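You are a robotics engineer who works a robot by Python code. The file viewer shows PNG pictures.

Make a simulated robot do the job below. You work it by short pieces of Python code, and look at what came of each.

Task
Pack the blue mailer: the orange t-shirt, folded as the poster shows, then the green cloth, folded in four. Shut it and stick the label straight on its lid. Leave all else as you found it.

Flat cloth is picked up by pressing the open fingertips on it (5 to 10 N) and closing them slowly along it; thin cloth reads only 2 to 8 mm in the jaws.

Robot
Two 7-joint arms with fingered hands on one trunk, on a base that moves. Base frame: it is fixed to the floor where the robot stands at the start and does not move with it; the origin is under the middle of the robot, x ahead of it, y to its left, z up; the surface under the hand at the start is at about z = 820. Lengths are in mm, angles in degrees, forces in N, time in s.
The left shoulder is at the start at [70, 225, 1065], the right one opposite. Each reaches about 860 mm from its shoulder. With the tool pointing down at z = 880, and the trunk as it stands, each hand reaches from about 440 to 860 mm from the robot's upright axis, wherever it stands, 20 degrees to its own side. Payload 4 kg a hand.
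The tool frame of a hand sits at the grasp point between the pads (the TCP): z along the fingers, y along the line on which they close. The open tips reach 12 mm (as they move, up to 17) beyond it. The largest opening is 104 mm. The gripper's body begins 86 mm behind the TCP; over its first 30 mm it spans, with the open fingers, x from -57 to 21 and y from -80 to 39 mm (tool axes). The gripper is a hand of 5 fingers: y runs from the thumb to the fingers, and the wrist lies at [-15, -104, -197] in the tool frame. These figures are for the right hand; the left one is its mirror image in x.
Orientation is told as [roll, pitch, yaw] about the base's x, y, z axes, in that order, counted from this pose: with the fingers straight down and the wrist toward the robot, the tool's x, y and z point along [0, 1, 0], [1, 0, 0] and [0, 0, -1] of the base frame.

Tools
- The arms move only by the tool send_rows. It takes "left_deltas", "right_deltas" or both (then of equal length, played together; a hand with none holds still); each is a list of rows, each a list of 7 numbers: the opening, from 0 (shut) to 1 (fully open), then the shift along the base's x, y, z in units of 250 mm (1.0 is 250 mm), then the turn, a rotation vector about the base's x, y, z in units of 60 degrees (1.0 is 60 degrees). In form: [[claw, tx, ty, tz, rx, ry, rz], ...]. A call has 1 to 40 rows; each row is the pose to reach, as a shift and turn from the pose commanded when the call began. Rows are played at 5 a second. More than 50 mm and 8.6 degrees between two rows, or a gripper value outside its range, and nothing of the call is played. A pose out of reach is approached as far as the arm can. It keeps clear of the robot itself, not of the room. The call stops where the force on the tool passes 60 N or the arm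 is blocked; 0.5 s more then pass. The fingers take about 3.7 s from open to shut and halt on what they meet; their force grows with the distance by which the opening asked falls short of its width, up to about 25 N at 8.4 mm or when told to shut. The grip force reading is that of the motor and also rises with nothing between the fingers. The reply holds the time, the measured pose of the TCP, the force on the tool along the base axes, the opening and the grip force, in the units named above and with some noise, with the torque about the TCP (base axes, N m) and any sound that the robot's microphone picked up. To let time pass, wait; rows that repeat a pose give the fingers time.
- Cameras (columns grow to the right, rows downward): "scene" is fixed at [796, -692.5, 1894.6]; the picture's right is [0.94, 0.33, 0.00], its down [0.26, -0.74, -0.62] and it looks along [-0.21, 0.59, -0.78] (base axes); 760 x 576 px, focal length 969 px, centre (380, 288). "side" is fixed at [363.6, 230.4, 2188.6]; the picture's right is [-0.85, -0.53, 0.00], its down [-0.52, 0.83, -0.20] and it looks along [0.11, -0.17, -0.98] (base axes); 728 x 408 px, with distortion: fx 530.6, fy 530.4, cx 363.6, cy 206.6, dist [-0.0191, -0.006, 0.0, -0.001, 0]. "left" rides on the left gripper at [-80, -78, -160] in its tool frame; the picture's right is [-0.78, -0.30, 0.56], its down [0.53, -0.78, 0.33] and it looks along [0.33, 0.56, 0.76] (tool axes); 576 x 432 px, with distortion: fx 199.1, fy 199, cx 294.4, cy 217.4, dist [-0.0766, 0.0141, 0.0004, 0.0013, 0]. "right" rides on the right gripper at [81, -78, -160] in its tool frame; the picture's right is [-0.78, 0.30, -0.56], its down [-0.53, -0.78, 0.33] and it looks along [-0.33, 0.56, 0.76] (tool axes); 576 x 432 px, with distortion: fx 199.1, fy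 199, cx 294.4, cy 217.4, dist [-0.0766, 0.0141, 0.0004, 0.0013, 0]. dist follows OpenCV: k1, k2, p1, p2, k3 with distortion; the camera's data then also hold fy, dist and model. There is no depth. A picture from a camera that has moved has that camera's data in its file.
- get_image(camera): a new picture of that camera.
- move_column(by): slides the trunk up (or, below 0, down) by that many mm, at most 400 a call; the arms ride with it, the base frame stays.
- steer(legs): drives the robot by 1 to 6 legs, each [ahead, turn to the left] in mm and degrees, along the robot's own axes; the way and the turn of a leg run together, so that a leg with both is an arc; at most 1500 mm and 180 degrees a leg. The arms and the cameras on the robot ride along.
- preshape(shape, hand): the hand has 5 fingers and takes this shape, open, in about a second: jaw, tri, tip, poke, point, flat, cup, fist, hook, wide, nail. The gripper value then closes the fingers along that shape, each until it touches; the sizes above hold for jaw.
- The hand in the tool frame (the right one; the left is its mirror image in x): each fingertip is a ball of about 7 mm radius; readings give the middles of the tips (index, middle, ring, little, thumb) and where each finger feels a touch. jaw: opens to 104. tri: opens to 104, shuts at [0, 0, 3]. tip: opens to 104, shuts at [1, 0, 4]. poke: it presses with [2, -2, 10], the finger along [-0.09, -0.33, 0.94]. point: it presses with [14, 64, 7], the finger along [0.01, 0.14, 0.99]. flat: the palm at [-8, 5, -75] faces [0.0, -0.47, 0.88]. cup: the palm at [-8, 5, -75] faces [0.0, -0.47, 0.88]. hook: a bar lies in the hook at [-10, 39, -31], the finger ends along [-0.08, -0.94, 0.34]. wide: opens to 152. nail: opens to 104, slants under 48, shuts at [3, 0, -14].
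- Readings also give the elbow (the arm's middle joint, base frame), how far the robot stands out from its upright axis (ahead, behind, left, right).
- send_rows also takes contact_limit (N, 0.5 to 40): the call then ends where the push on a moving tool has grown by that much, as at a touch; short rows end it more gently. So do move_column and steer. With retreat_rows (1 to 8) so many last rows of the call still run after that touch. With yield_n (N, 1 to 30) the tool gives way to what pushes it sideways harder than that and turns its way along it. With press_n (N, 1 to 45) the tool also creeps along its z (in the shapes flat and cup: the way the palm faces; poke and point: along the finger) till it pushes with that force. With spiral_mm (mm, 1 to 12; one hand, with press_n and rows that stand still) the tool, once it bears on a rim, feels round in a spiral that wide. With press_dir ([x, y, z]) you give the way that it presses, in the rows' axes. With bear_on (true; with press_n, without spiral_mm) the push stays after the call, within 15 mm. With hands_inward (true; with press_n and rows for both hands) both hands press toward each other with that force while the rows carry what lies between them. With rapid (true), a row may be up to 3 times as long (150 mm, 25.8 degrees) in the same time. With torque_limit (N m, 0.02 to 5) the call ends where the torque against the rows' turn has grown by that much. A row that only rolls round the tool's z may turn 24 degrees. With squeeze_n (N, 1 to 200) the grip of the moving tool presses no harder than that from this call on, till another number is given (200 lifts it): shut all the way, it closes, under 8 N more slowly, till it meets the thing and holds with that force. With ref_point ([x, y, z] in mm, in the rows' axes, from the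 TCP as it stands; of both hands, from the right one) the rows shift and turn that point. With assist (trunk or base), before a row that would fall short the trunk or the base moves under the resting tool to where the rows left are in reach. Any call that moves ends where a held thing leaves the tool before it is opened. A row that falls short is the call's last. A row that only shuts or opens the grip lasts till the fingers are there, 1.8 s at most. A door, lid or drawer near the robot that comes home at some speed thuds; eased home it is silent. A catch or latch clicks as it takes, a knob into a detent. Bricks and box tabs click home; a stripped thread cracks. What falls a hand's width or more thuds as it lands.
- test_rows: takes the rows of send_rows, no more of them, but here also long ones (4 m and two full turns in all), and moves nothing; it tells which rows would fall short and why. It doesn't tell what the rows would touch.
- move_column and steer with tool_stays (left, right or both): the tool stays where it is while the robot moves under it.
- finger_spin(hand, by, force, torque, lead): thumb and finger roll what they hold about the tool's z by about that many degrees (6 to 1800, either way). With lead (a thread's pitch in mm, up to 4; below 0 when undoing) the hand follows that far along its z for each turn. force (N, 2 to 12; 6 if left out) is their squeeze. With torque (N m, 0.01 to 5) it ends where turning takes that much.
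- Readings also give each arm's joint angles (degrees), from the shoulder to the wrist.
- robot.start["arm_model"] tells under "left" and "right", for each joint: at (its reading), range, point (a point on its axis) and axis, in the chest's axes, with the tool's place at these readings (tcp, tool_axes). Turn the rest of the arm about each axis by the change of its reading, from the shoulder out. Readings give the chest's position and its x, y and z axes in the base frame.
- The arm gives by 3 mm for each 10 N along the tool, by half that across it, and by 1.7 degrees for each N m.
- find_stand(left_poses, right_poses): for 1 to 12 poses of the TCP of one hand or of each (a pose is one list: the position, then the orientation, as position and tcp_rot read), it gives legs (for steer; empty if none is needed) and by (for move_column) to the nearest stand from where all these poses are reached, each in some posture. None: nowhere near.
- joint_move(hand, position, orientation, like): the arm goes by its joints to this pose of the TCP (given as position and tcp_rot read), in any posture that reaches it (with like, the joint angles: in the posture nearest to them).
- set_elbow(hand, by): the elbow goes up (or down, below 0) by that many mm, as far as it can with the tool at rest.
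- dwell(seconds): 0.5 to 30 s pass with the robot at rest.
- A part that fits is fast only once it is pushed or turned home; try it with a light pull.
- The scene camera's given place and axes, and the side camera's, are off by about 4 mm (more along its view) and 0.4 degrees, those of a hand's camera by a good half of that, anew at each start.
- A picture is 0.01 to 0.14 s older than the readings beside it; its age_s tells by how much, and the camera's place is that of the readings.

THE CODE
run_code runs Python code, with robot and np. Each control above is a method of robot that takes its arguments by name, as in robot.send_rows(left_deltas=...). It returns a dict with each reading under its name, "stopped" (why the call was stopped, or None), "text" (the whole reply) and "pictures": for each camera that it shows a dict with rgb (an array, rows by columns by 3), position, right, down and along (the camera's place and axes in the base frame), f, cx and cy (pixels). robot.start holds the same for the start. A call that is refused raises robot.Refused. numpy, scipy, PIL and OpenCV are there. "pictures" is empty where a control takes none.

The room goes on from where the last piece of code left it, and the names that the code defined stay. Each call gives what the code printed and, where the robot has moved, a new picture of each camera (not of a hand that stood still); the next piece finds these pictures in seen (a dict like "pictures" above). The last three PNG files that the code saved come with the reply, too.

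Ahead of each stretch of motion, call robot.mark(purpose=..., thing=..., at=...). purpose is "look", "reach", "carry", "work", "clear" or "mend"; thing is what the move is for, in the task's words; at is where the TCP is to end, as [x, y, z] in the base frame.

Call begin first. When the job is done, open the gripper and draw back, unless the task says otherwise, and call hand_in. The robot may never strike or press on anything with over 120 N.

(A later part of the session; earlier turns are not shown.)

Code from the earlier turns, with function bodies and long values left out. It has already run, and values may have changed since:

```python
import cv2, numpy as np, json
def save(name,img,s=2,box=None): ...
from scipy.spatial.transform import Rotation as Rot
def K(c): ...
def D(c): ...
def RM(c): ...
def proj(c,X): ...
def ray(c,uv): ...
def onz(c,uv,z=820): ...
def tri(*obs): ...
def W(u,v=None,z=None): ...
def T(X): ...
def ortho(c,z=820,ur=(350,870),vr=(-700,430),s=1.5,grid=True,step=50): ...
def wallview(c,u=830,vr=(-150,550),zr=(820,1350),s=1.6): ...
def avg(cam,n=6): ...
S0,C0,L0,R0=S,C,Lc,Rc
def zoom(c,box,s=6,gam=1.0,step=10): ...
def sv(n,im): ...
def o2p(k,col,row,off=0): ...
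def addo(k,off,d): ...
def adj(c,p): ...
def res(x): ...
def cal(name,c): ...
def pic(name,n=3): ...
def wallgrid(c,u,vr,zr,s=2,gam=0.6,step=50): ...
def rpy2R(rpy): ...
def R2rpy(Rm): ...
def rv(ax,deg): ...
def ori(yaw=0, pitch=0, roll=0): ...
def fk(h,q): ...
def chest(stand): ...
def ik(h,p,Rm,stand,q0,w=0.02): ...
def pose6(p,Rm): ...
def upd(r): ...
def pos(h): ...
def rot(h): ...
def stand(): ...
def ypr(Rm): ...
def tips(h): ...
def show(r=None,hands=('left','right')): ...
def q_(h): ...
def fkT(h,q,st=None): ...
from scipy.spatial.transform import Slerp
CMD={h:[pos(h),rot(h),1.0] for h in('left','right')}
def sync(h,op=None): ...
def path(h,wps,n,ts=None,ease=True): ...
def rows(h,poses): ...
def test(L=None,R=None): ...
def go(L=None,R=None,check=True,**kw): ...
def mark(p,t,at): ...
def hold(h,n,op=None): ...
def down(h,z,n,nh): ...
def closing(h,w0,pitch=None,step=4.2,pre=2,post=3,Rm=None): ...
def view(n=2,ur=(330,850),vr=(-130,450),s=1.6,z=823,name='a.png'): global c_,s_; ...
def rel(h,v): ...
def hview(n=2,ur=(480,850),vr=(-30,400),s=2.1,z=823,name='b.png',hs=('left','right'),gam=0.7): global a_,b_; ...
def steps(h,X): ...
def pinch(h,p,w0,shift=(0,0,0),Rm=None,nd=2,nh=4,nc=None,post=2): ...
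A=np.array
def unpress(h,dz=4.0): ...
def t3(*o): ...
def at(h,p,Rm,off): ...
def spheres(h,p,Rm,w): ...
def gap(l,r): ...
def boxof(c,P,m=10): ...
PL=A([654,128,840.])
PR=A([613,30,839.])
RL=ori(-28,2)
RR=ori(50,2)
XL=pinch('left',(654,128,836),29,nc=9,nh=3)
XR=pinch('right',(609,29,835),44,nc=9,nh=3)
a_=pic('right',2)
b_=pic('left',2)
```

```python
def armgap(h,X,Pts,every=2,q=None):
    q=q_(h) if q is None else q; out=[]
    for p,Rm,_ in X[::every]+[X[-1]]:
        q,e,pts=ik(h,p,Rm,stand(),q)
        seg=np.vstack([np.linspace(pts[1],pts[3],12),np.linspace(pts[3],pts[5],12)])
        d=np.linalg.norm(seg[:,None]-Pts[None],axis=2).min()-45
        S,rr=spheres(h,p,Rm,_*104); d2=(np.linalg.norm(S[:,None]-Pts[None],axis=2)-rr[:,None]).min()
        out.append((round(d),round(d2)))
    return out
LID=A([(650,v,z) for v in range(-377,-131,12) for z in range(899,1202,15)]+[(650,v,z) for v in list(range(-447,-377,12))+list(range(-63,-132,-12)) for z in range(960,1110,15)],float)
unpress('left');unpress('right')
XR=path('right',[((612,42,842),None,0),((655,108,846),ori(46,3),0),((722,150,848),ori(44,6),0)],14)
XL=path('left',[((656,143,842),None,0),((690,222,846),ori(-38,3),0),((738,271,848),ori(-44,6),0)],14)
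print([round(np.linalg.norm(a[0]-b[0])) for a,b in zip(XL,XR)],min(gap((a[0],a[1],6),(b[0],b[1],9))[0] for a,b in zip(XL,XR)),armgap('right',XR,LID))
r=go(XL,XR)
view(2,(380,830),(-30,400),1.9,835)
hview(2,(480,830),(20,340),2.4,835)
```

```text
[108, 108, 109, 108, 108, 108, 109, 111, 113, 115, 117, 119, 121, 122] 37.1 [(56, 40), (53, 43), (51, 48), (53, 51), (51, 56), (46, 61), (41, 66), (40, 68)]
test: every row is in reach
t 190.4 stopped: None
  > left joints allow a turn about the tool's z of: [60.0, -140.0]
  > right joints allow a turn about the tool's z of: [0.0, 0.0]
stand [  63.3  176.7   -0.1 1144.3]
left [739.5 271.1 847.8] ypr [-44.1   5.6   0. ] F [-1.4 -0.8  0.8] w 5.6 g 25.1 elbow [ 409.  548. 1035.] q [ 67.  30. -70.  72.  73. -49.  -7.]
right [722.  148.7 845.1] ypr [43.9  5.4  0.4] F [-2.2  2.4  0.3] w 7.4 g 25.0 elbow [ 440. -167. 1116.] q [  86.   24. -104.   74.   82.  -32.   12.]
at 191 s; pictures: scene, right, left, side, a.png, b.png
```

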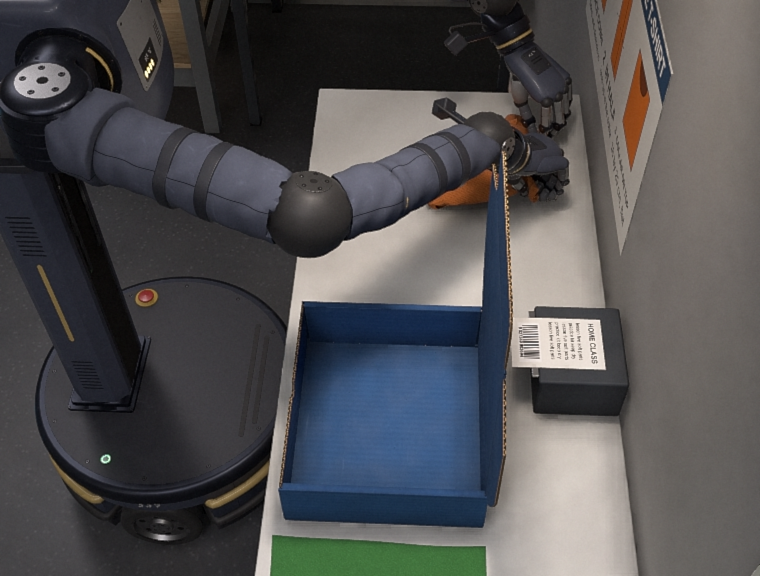

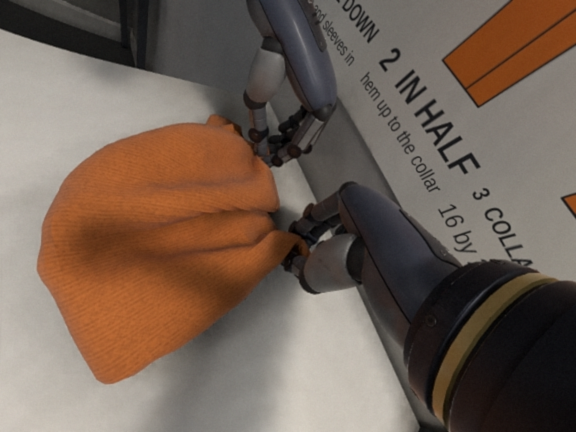

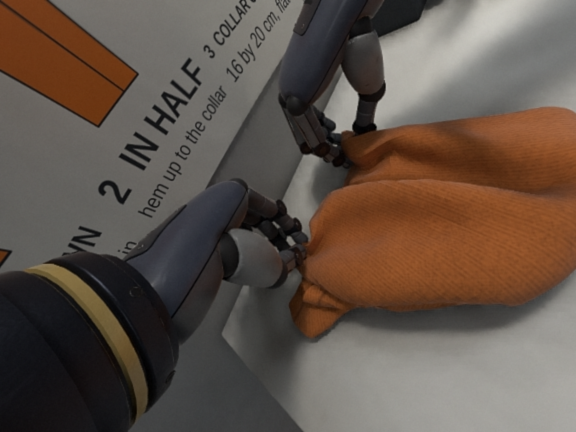

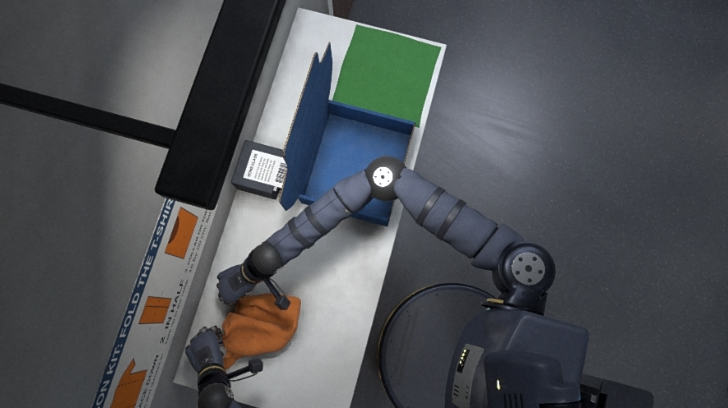

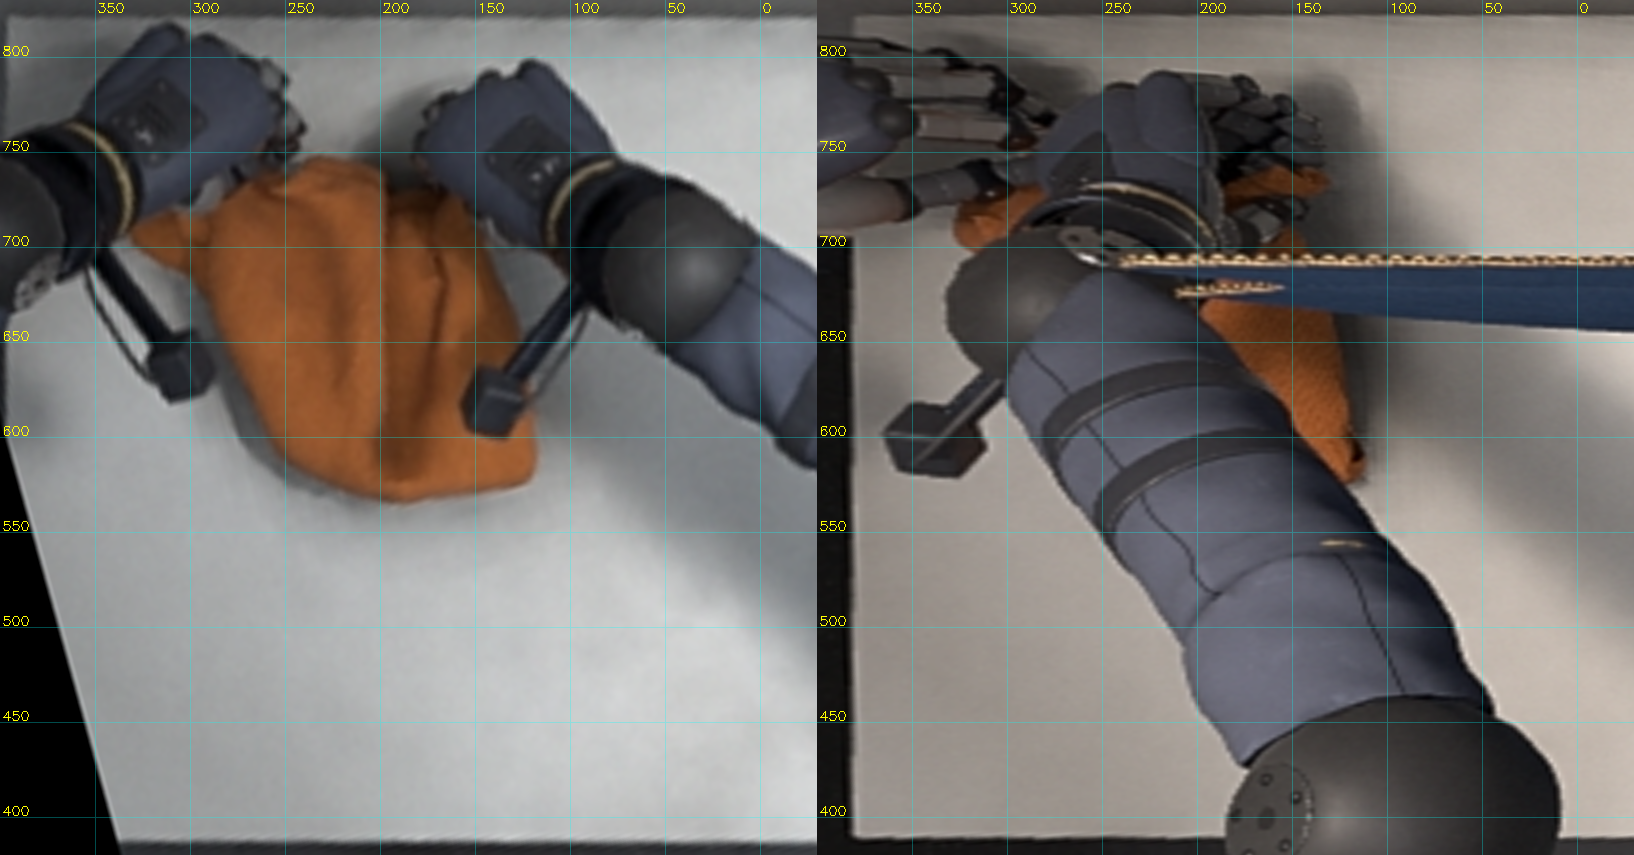

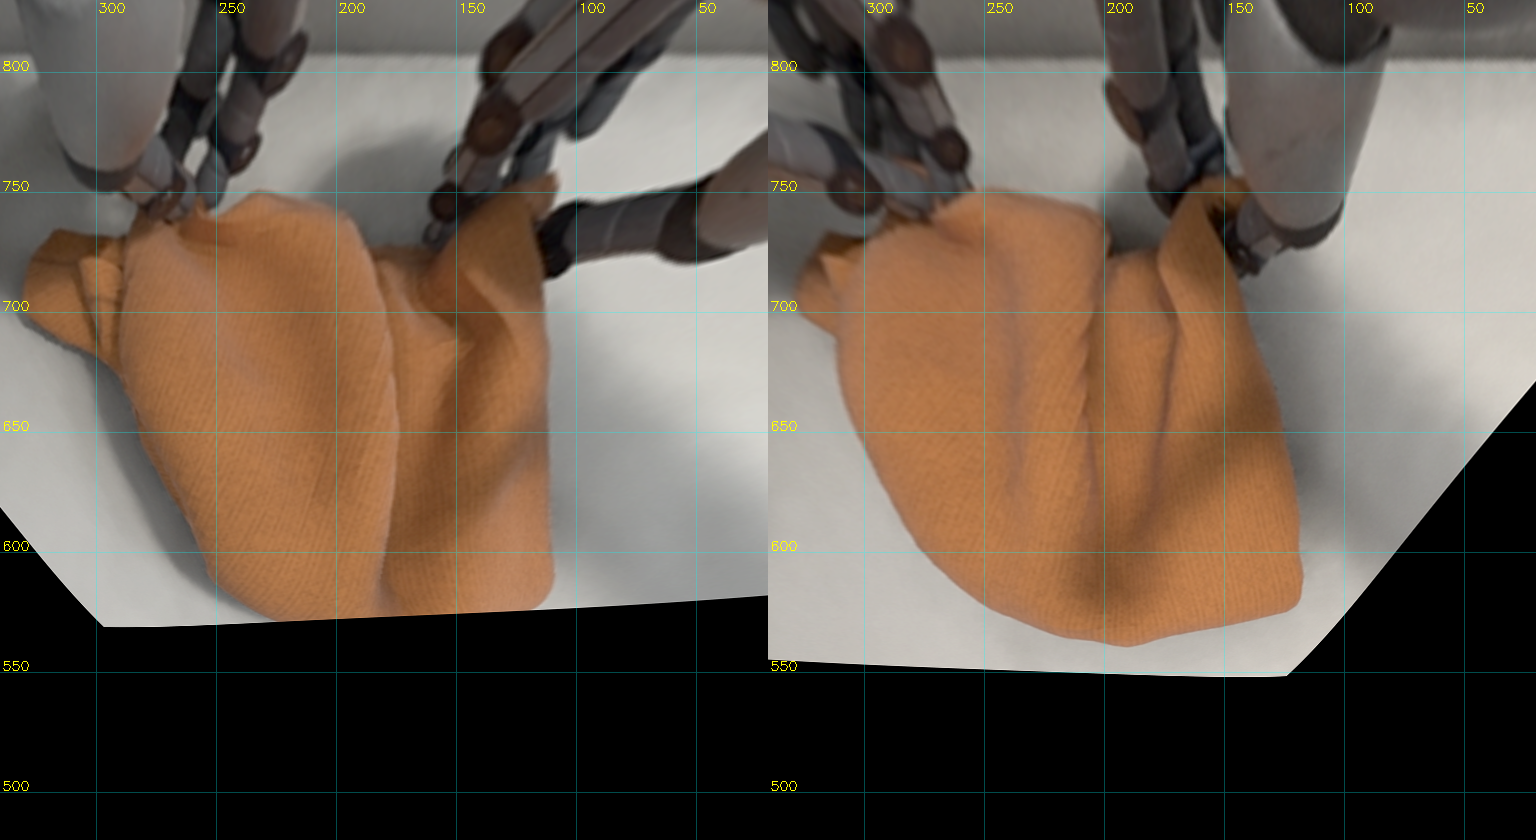

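```python
mark('mend','orange t-shirt',(432,96,850))
def arc(p0,p1,hh,n,R0,R1,op=0,lift0=0):
    out=[];p0=A(p0,float);p1=A(p1,float);S=Slerp([0,1],Rot.from_matrix([R0,R1]))
    for i in range(1,n+1):
        s=i/n; s=0.45*s+0.55*(s*s*(3-2*s)); a=np.pi*s; k=(1-np.cos(a))/2
        p=p0+(p1-p0)*k; p[2]+=hh*np.sin(a); out.append((p,S(s).as_matrix(),op))
    return out
XR=arc(CMD['right'][0],(432,96,862),128,22,CMD['right'][1],ori(44,24))
XL=arc(CMD['left'][0],(418,232,862),128,22,CMD['left'][1],ori(-44,24))
for i in range(22): XL[i][0][1]+=7*np.sin(np.pi*min(1,(i+1)/22))
print([round(np.linalg.norm(a[0]-b[0])) for a,b in zip(XL,XR)],min(gap((a[0],a[1],6),(b[0],b[1],9))[0] for a,b in zip(XL,XR)),armgap('right',XR,LID),steps('right',XR),steps('left',XL))
r=go(XL,XR)
view(2,(380,830),(-30,400),1.9,835)
hview(2,(400,830),(20,340),2.2,835)
```

```text
[123, 124, 125, 126, 127, 129, 130, 131, 133, 134, 136, 137, 138, 139, 140, 140, 140, 140, 139, 139, 138, 137] 49.8 [(39, 68), (41, 65), (48, 63), (70, 73), (105, 102), (147, 132), (193, 154), (233, 175), (249, 194), (264, 206), (281, 211), (288, 211)] (np.float64(26.9), np.float64(1.0)) (np.float64(29.3), np.float64(1.0))
test: left hand would fall short: row 16, 17, 18, 19, 20, 21, 22 (row 16: joint 4 at its end (1 is at the shoulder); short by 18.0 mm and 1.0 degrees; the last pose is in reach with the trunk moved by 50.0 mm; with assist the robot looks for a place from which the rows are in reach)
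right hand would fall short: row 16, 17, 18, 19, 20, 21, 22 (row 16: joint 4 at its end (1 is at the shoulder); short by 4.0 mm and 0.0 degrees; another posture of the arm reaches the last pose; with assist the robot looks for a place from which the rows are in reach)
NOT SENT
at 191 s; pictures: scene, side, a.png, b.png
```

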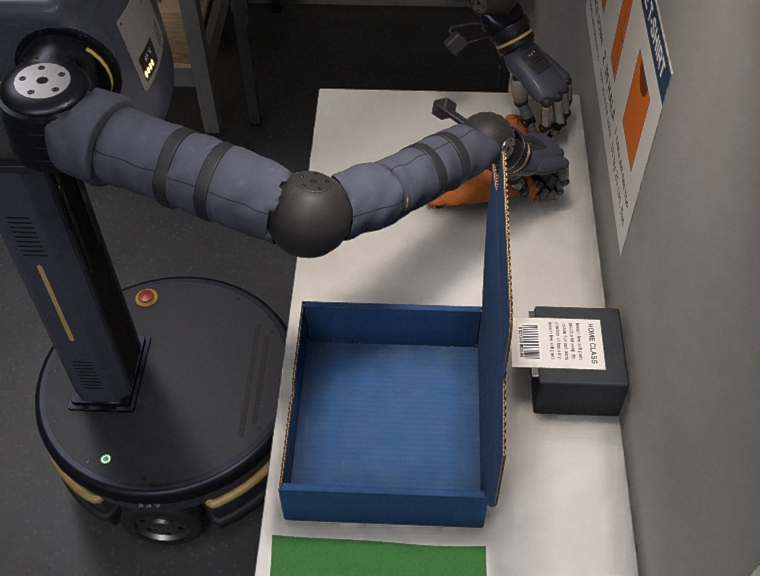

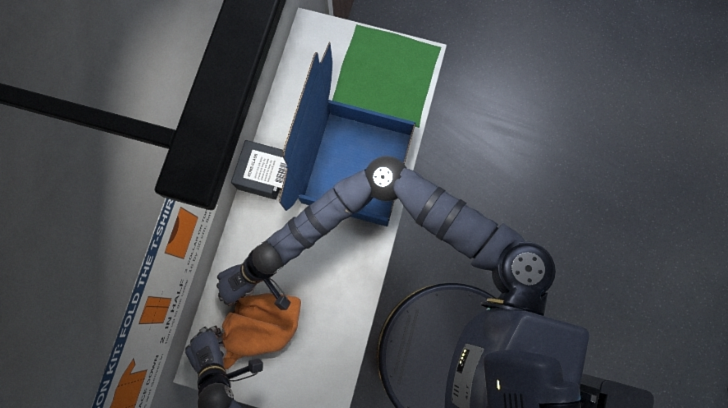

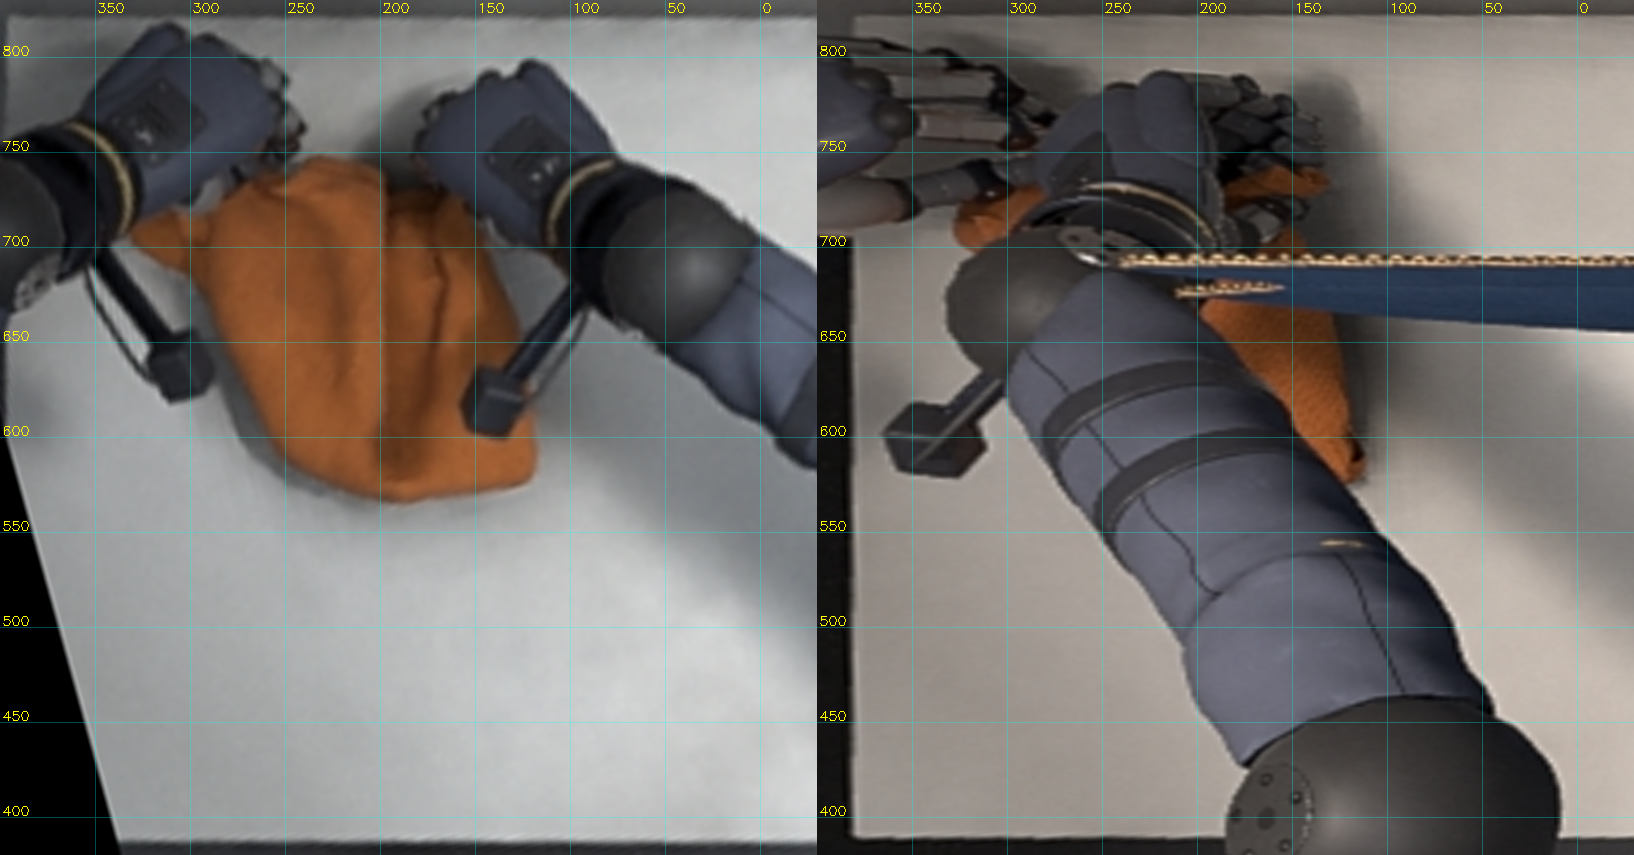

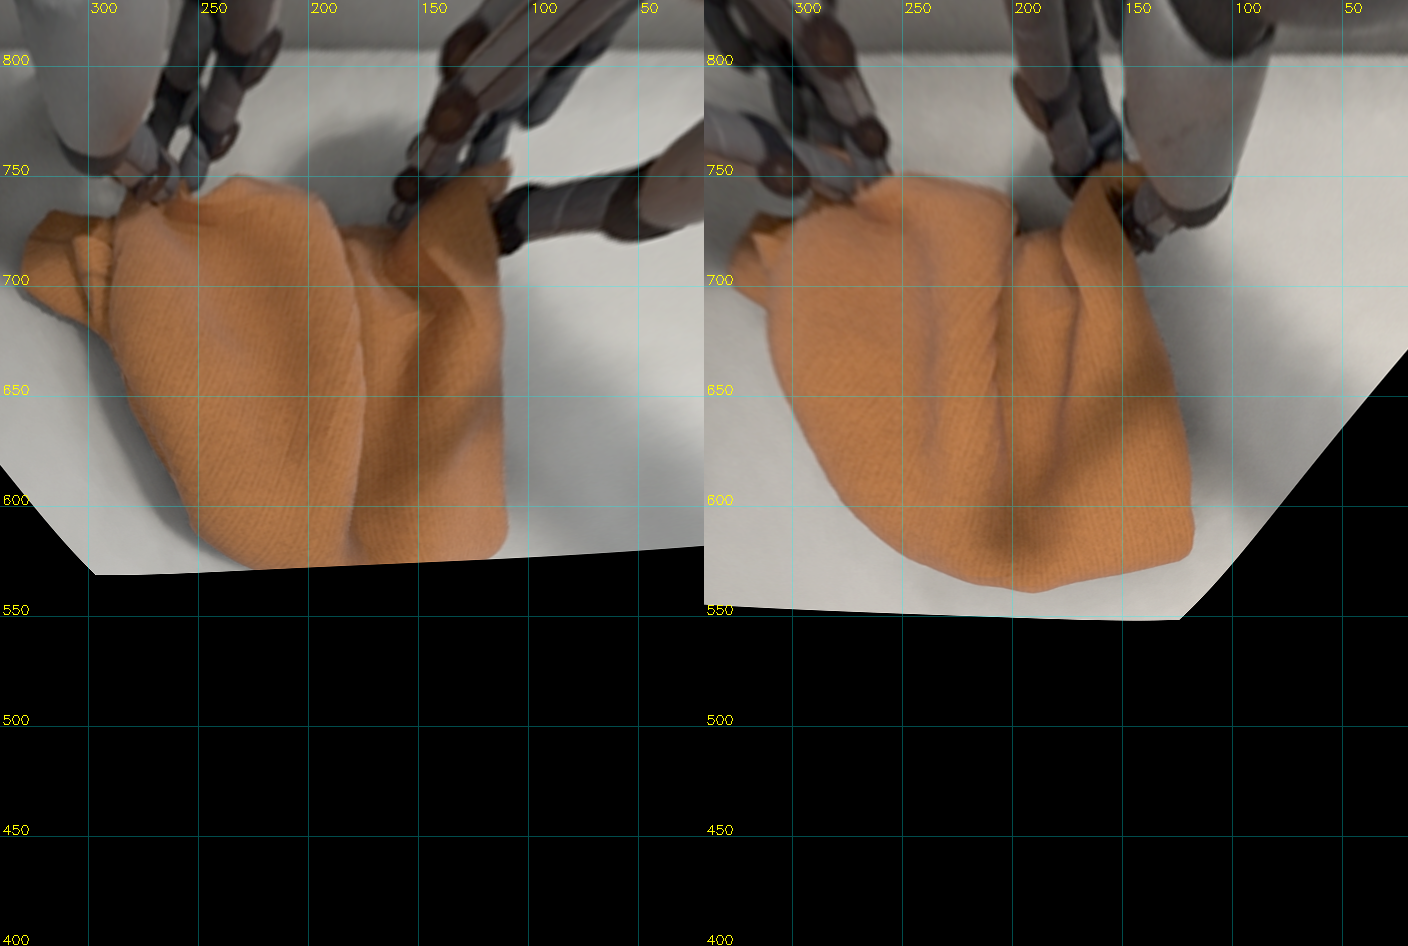

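```python
for pt in (6,0,-6):
    XR=arc(CMD['right'][0],(434,98,860),124,22,CMD['right'][1],ori(44,pt))
    XL=arc(CMD['left'][0],(422,232,860),124,22,CMD['left'][1],ori(-44,pt))
    for i in range(22): XL[i][0][1]+=3*np.sin(np.pi*min(1,(i+1)/22))
    if test(XL,XR):
        print(pt,[round(np.linalg.norm(a[0]-b[0])) for a,b in zip(XL,XR)]); r=go(XL,XR,check=False); break
view(2,(380,830),(-30,400),1.9,835)
hview(2,(400,830),(20,340),2.2,835)
```

```text
test: every row is in reach
6 [122, 123, 123, 124, 125, 125, 126, 127, 128, 129, 131, 132, 133, 134, 134, 135, 135, 136, 135, 135, 135, 135]
t 195.4 stopped: None
  > left joints allow a turn about the tool's z of: [240.0, -10.0]
  > right joints allow a turn about the tool's z of: [20.0, -40.0]
stand [  63.1  176.6   -0.1 1146.4]
left [422.9 231.9 858.6] ypr [-44.1   5.7   0.1] F [-0.4 -0.9 -0.3] w 5.6 g 24.7 elbow [ 324.  637. 1013.] q [ 54.  49. -79. 142.  31. -68.  49.]
right [434.3  96.5 856.9] ypr [43.9  5.5  0.4] F [-0.9  1.2  0.6] w 7.4 g 24.8 elbow [ 344. -301. 1120.] q [  85.   53. -111.  141.   29.  -52.   65.]
at 195 s; pictures: scene, right, left, side, a.png, b.png
```

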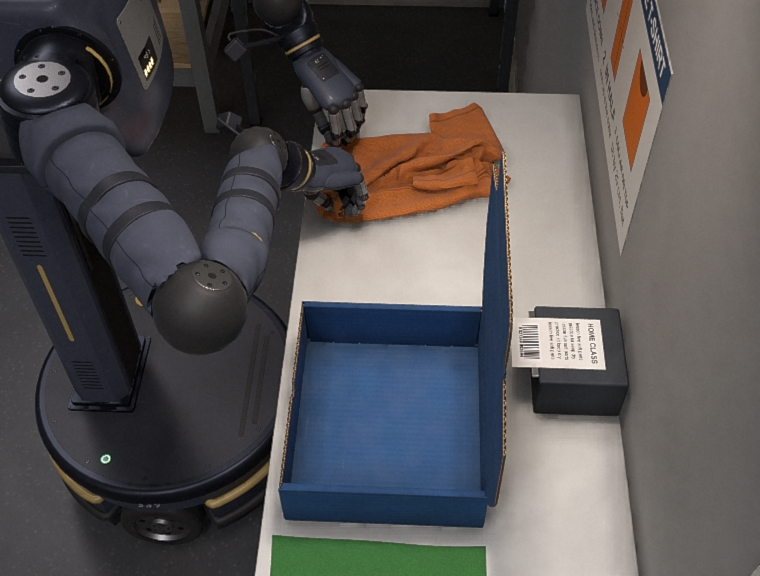

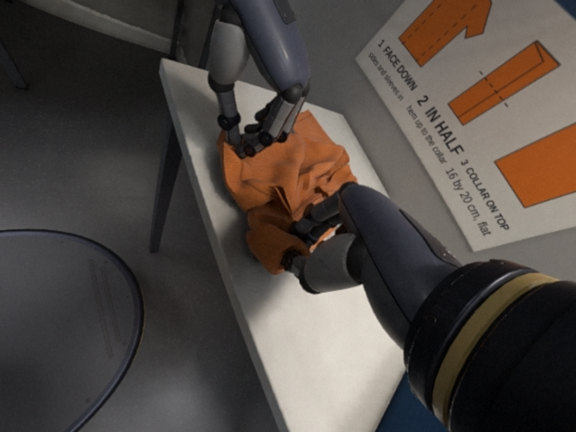

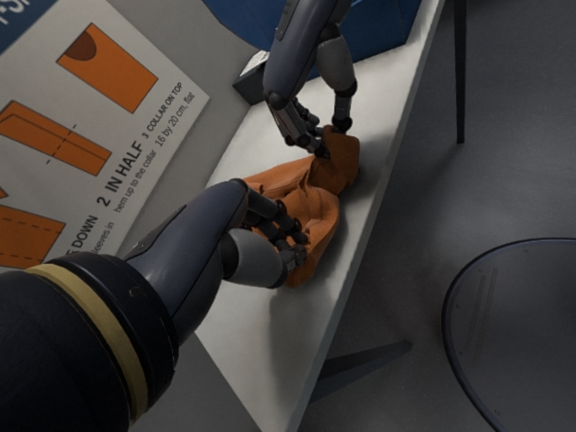

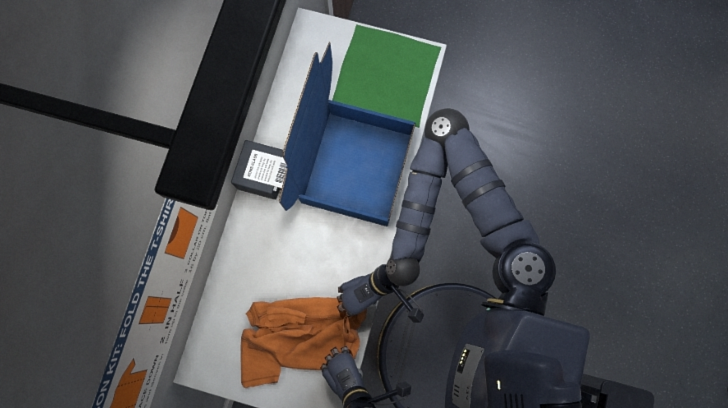

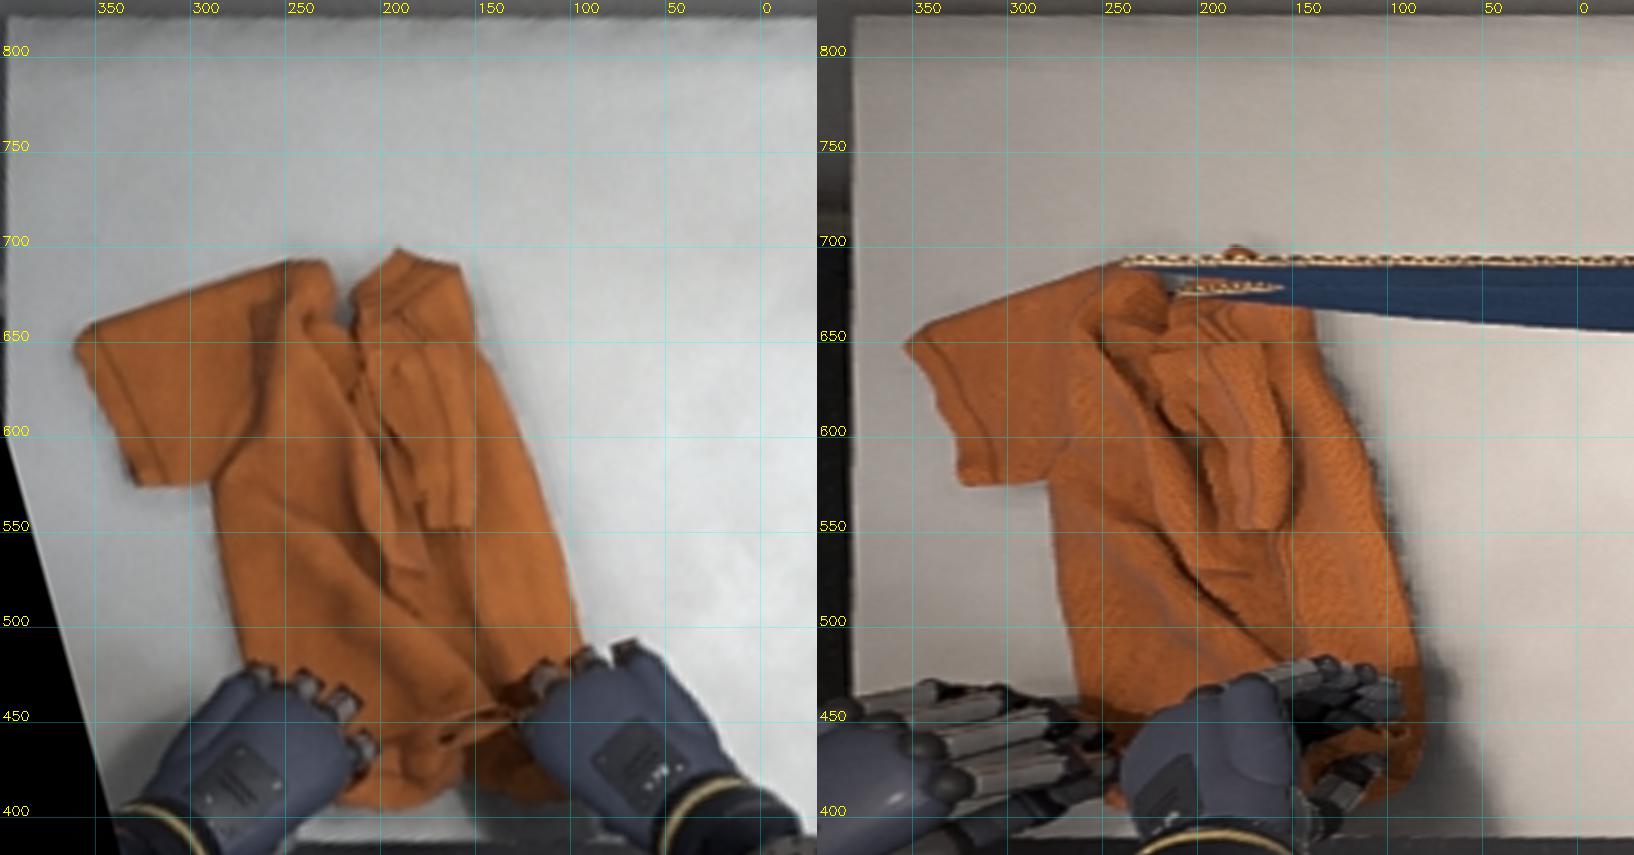

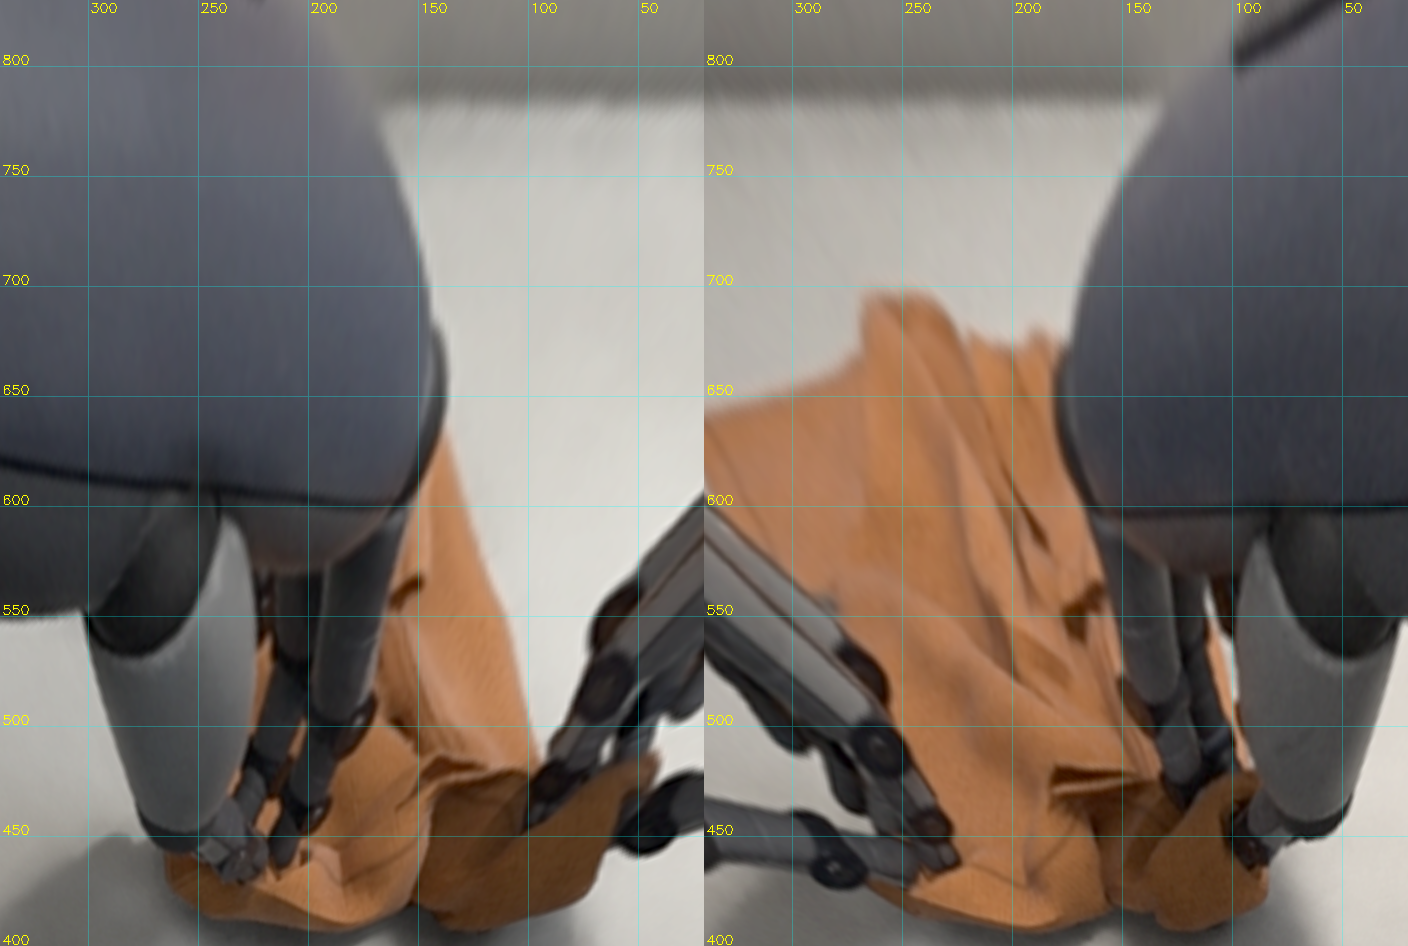

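```python
s_=pic('side',4);c_=pic('scene',4);a_=pic('right',4);b_=pic('left',4)
sv('a.png',np.hstack([ortho(S0,823,(380,830),(-130,400),1.5),ortho(C0,823,(380,830),(-130,400),1.5)]))
sv('b.png',zoom(c_,(305,95,520,235),6,0.7))
sv('c.png',np.hstack([zoom(a_,(210,100,370,280),5,0.7),cv2.resize(zoom(s_,(232,280,380,398),7,0.7),(1129,900))]))
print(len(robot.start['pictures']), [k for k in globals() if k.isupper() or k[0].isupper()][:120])
```

```text
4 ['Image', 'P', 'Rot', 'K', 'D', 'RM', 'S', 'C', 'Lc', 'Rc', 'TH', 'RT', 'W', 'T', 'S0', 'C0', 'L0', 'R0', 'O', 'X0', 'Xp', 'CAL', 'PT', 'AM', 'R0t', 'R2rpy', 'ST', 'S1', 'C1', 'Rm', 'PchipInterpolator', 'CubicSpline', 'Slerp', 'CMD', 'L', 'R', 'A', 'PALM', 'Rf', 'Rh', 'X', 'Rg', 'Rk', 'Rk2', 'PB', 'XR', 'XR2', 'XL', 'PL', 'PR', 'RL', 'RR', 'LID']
at 195 s; pictures: a.png, b.png, c.png
```

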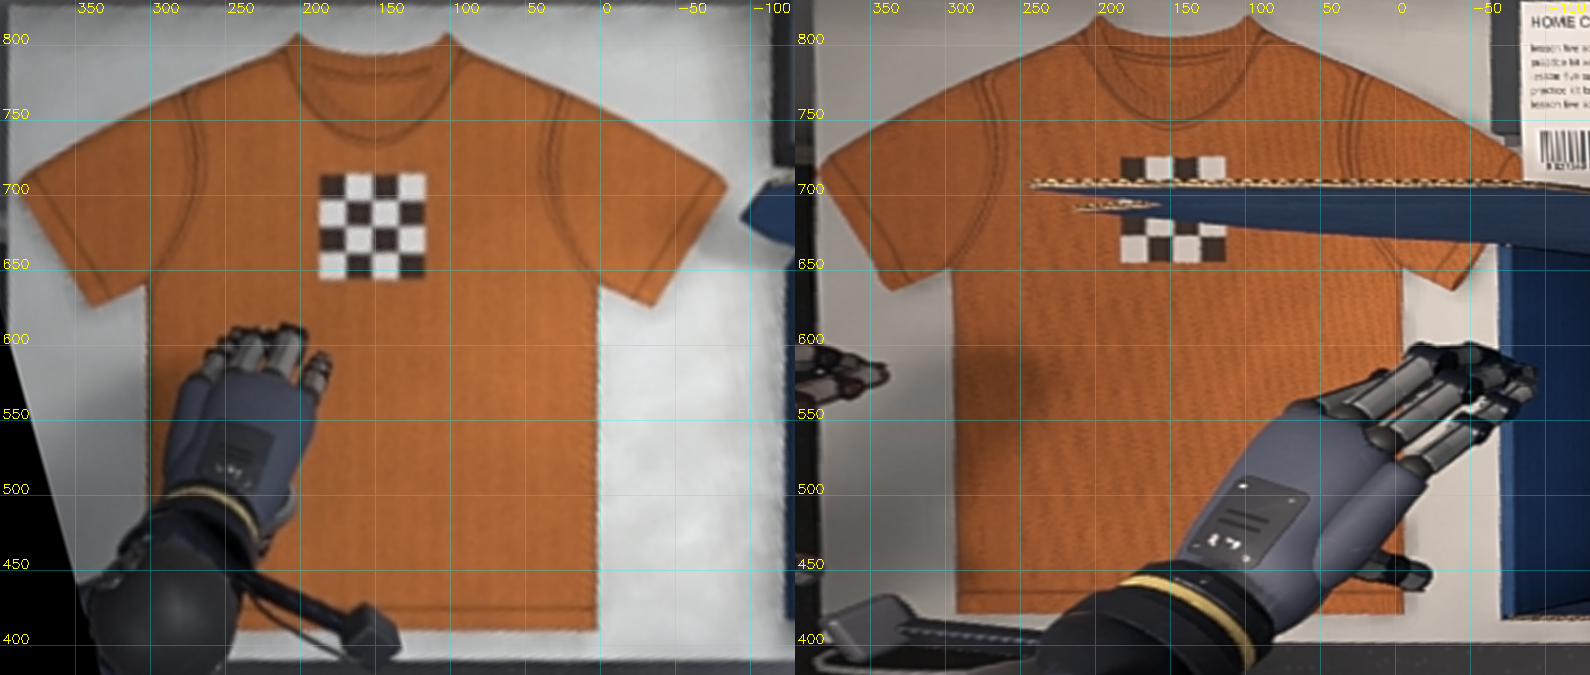

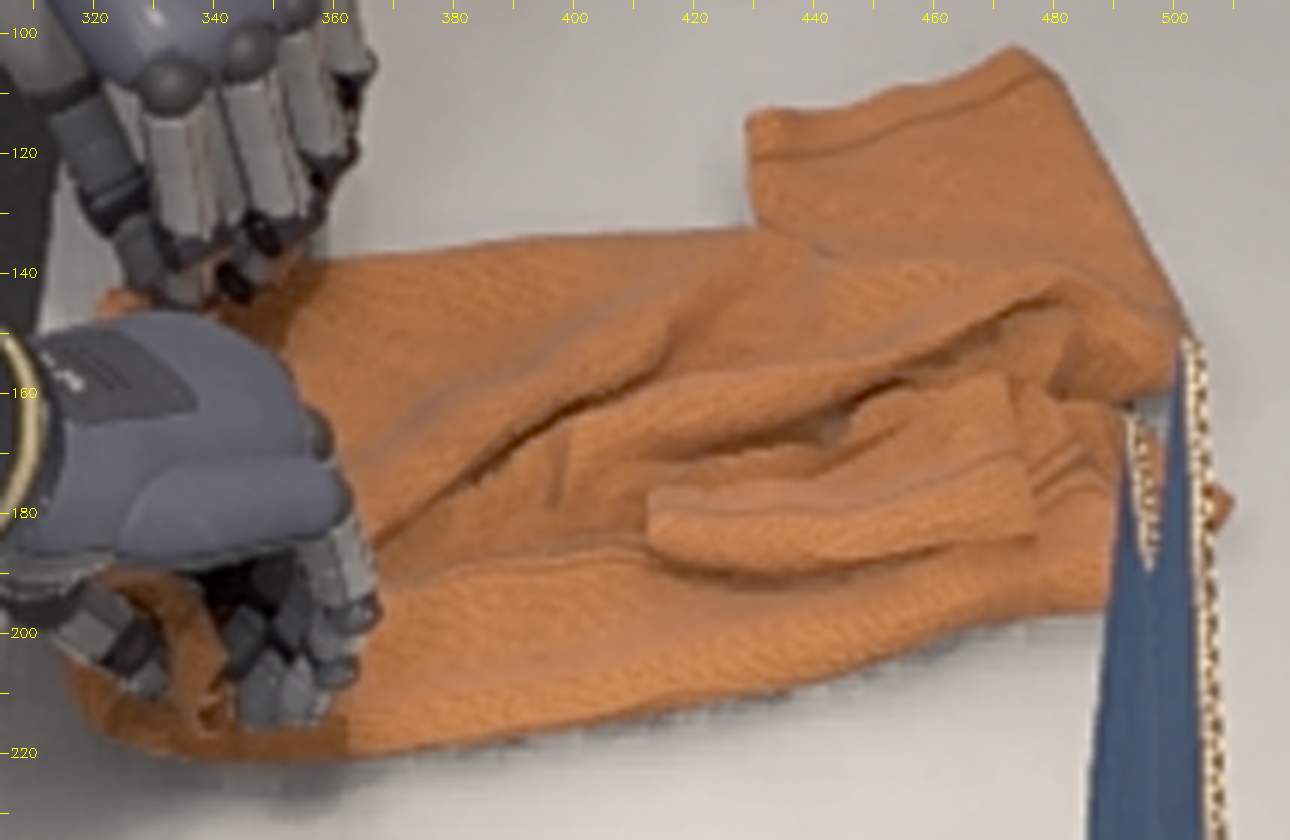

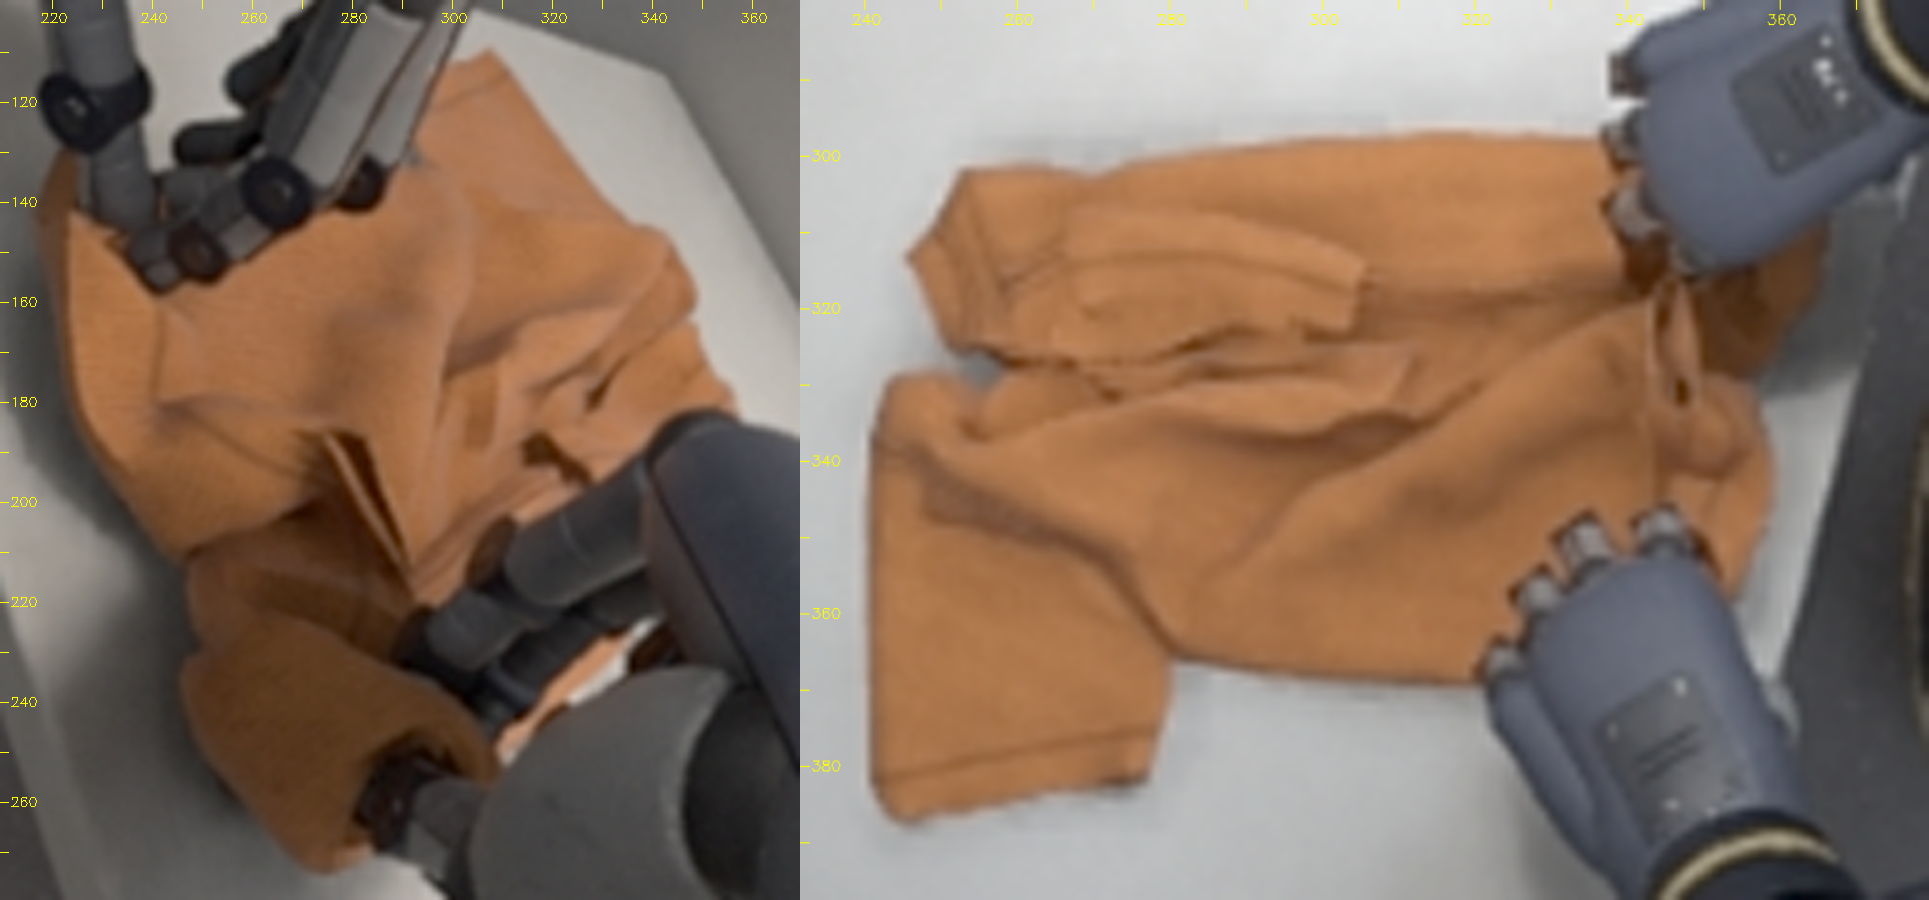

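```python
mark('mend','orange t-shirt',(342,96,857))
r=robot.steer(legs=[[-92,0]]); show(r,['left','right']); sync('left',0); sync('right',0)
view(2,(280,760),(-30,400),1.9,835)
a_=pic('right',3);b_=pic('left',3)
sv('b.png',np.hstack([zoom(b_,(200,90,420,330),3.6,0.7),zoom(a_,(170,90,390,330),3.6,0.7)]))
```

```text
t 196.7 stopped: None
stand [ -28.5  176.9   -0.1 1146.3]
left [330.7 231.8 858. ] ypr [-44.2   5.6   0. ] F [-0.9 -1.5  0.9] w 5.6 g 24.6 elbow [ 230.  637. 1013.] q [ 54.  49. -79. 142.  31. -68.  49.]
right [342.   95.9 856.6] ypr [43.8  5.4  0.4] F [-1.3 -0.6 -3.4] w 7.4 g 24.7 elbow [ 249. -302. 1120.] q [  85.   53. -111.  141.   30.  -52.   65.]
at 197 s; pictures: scene, right, left, side, a.png, b.png
```

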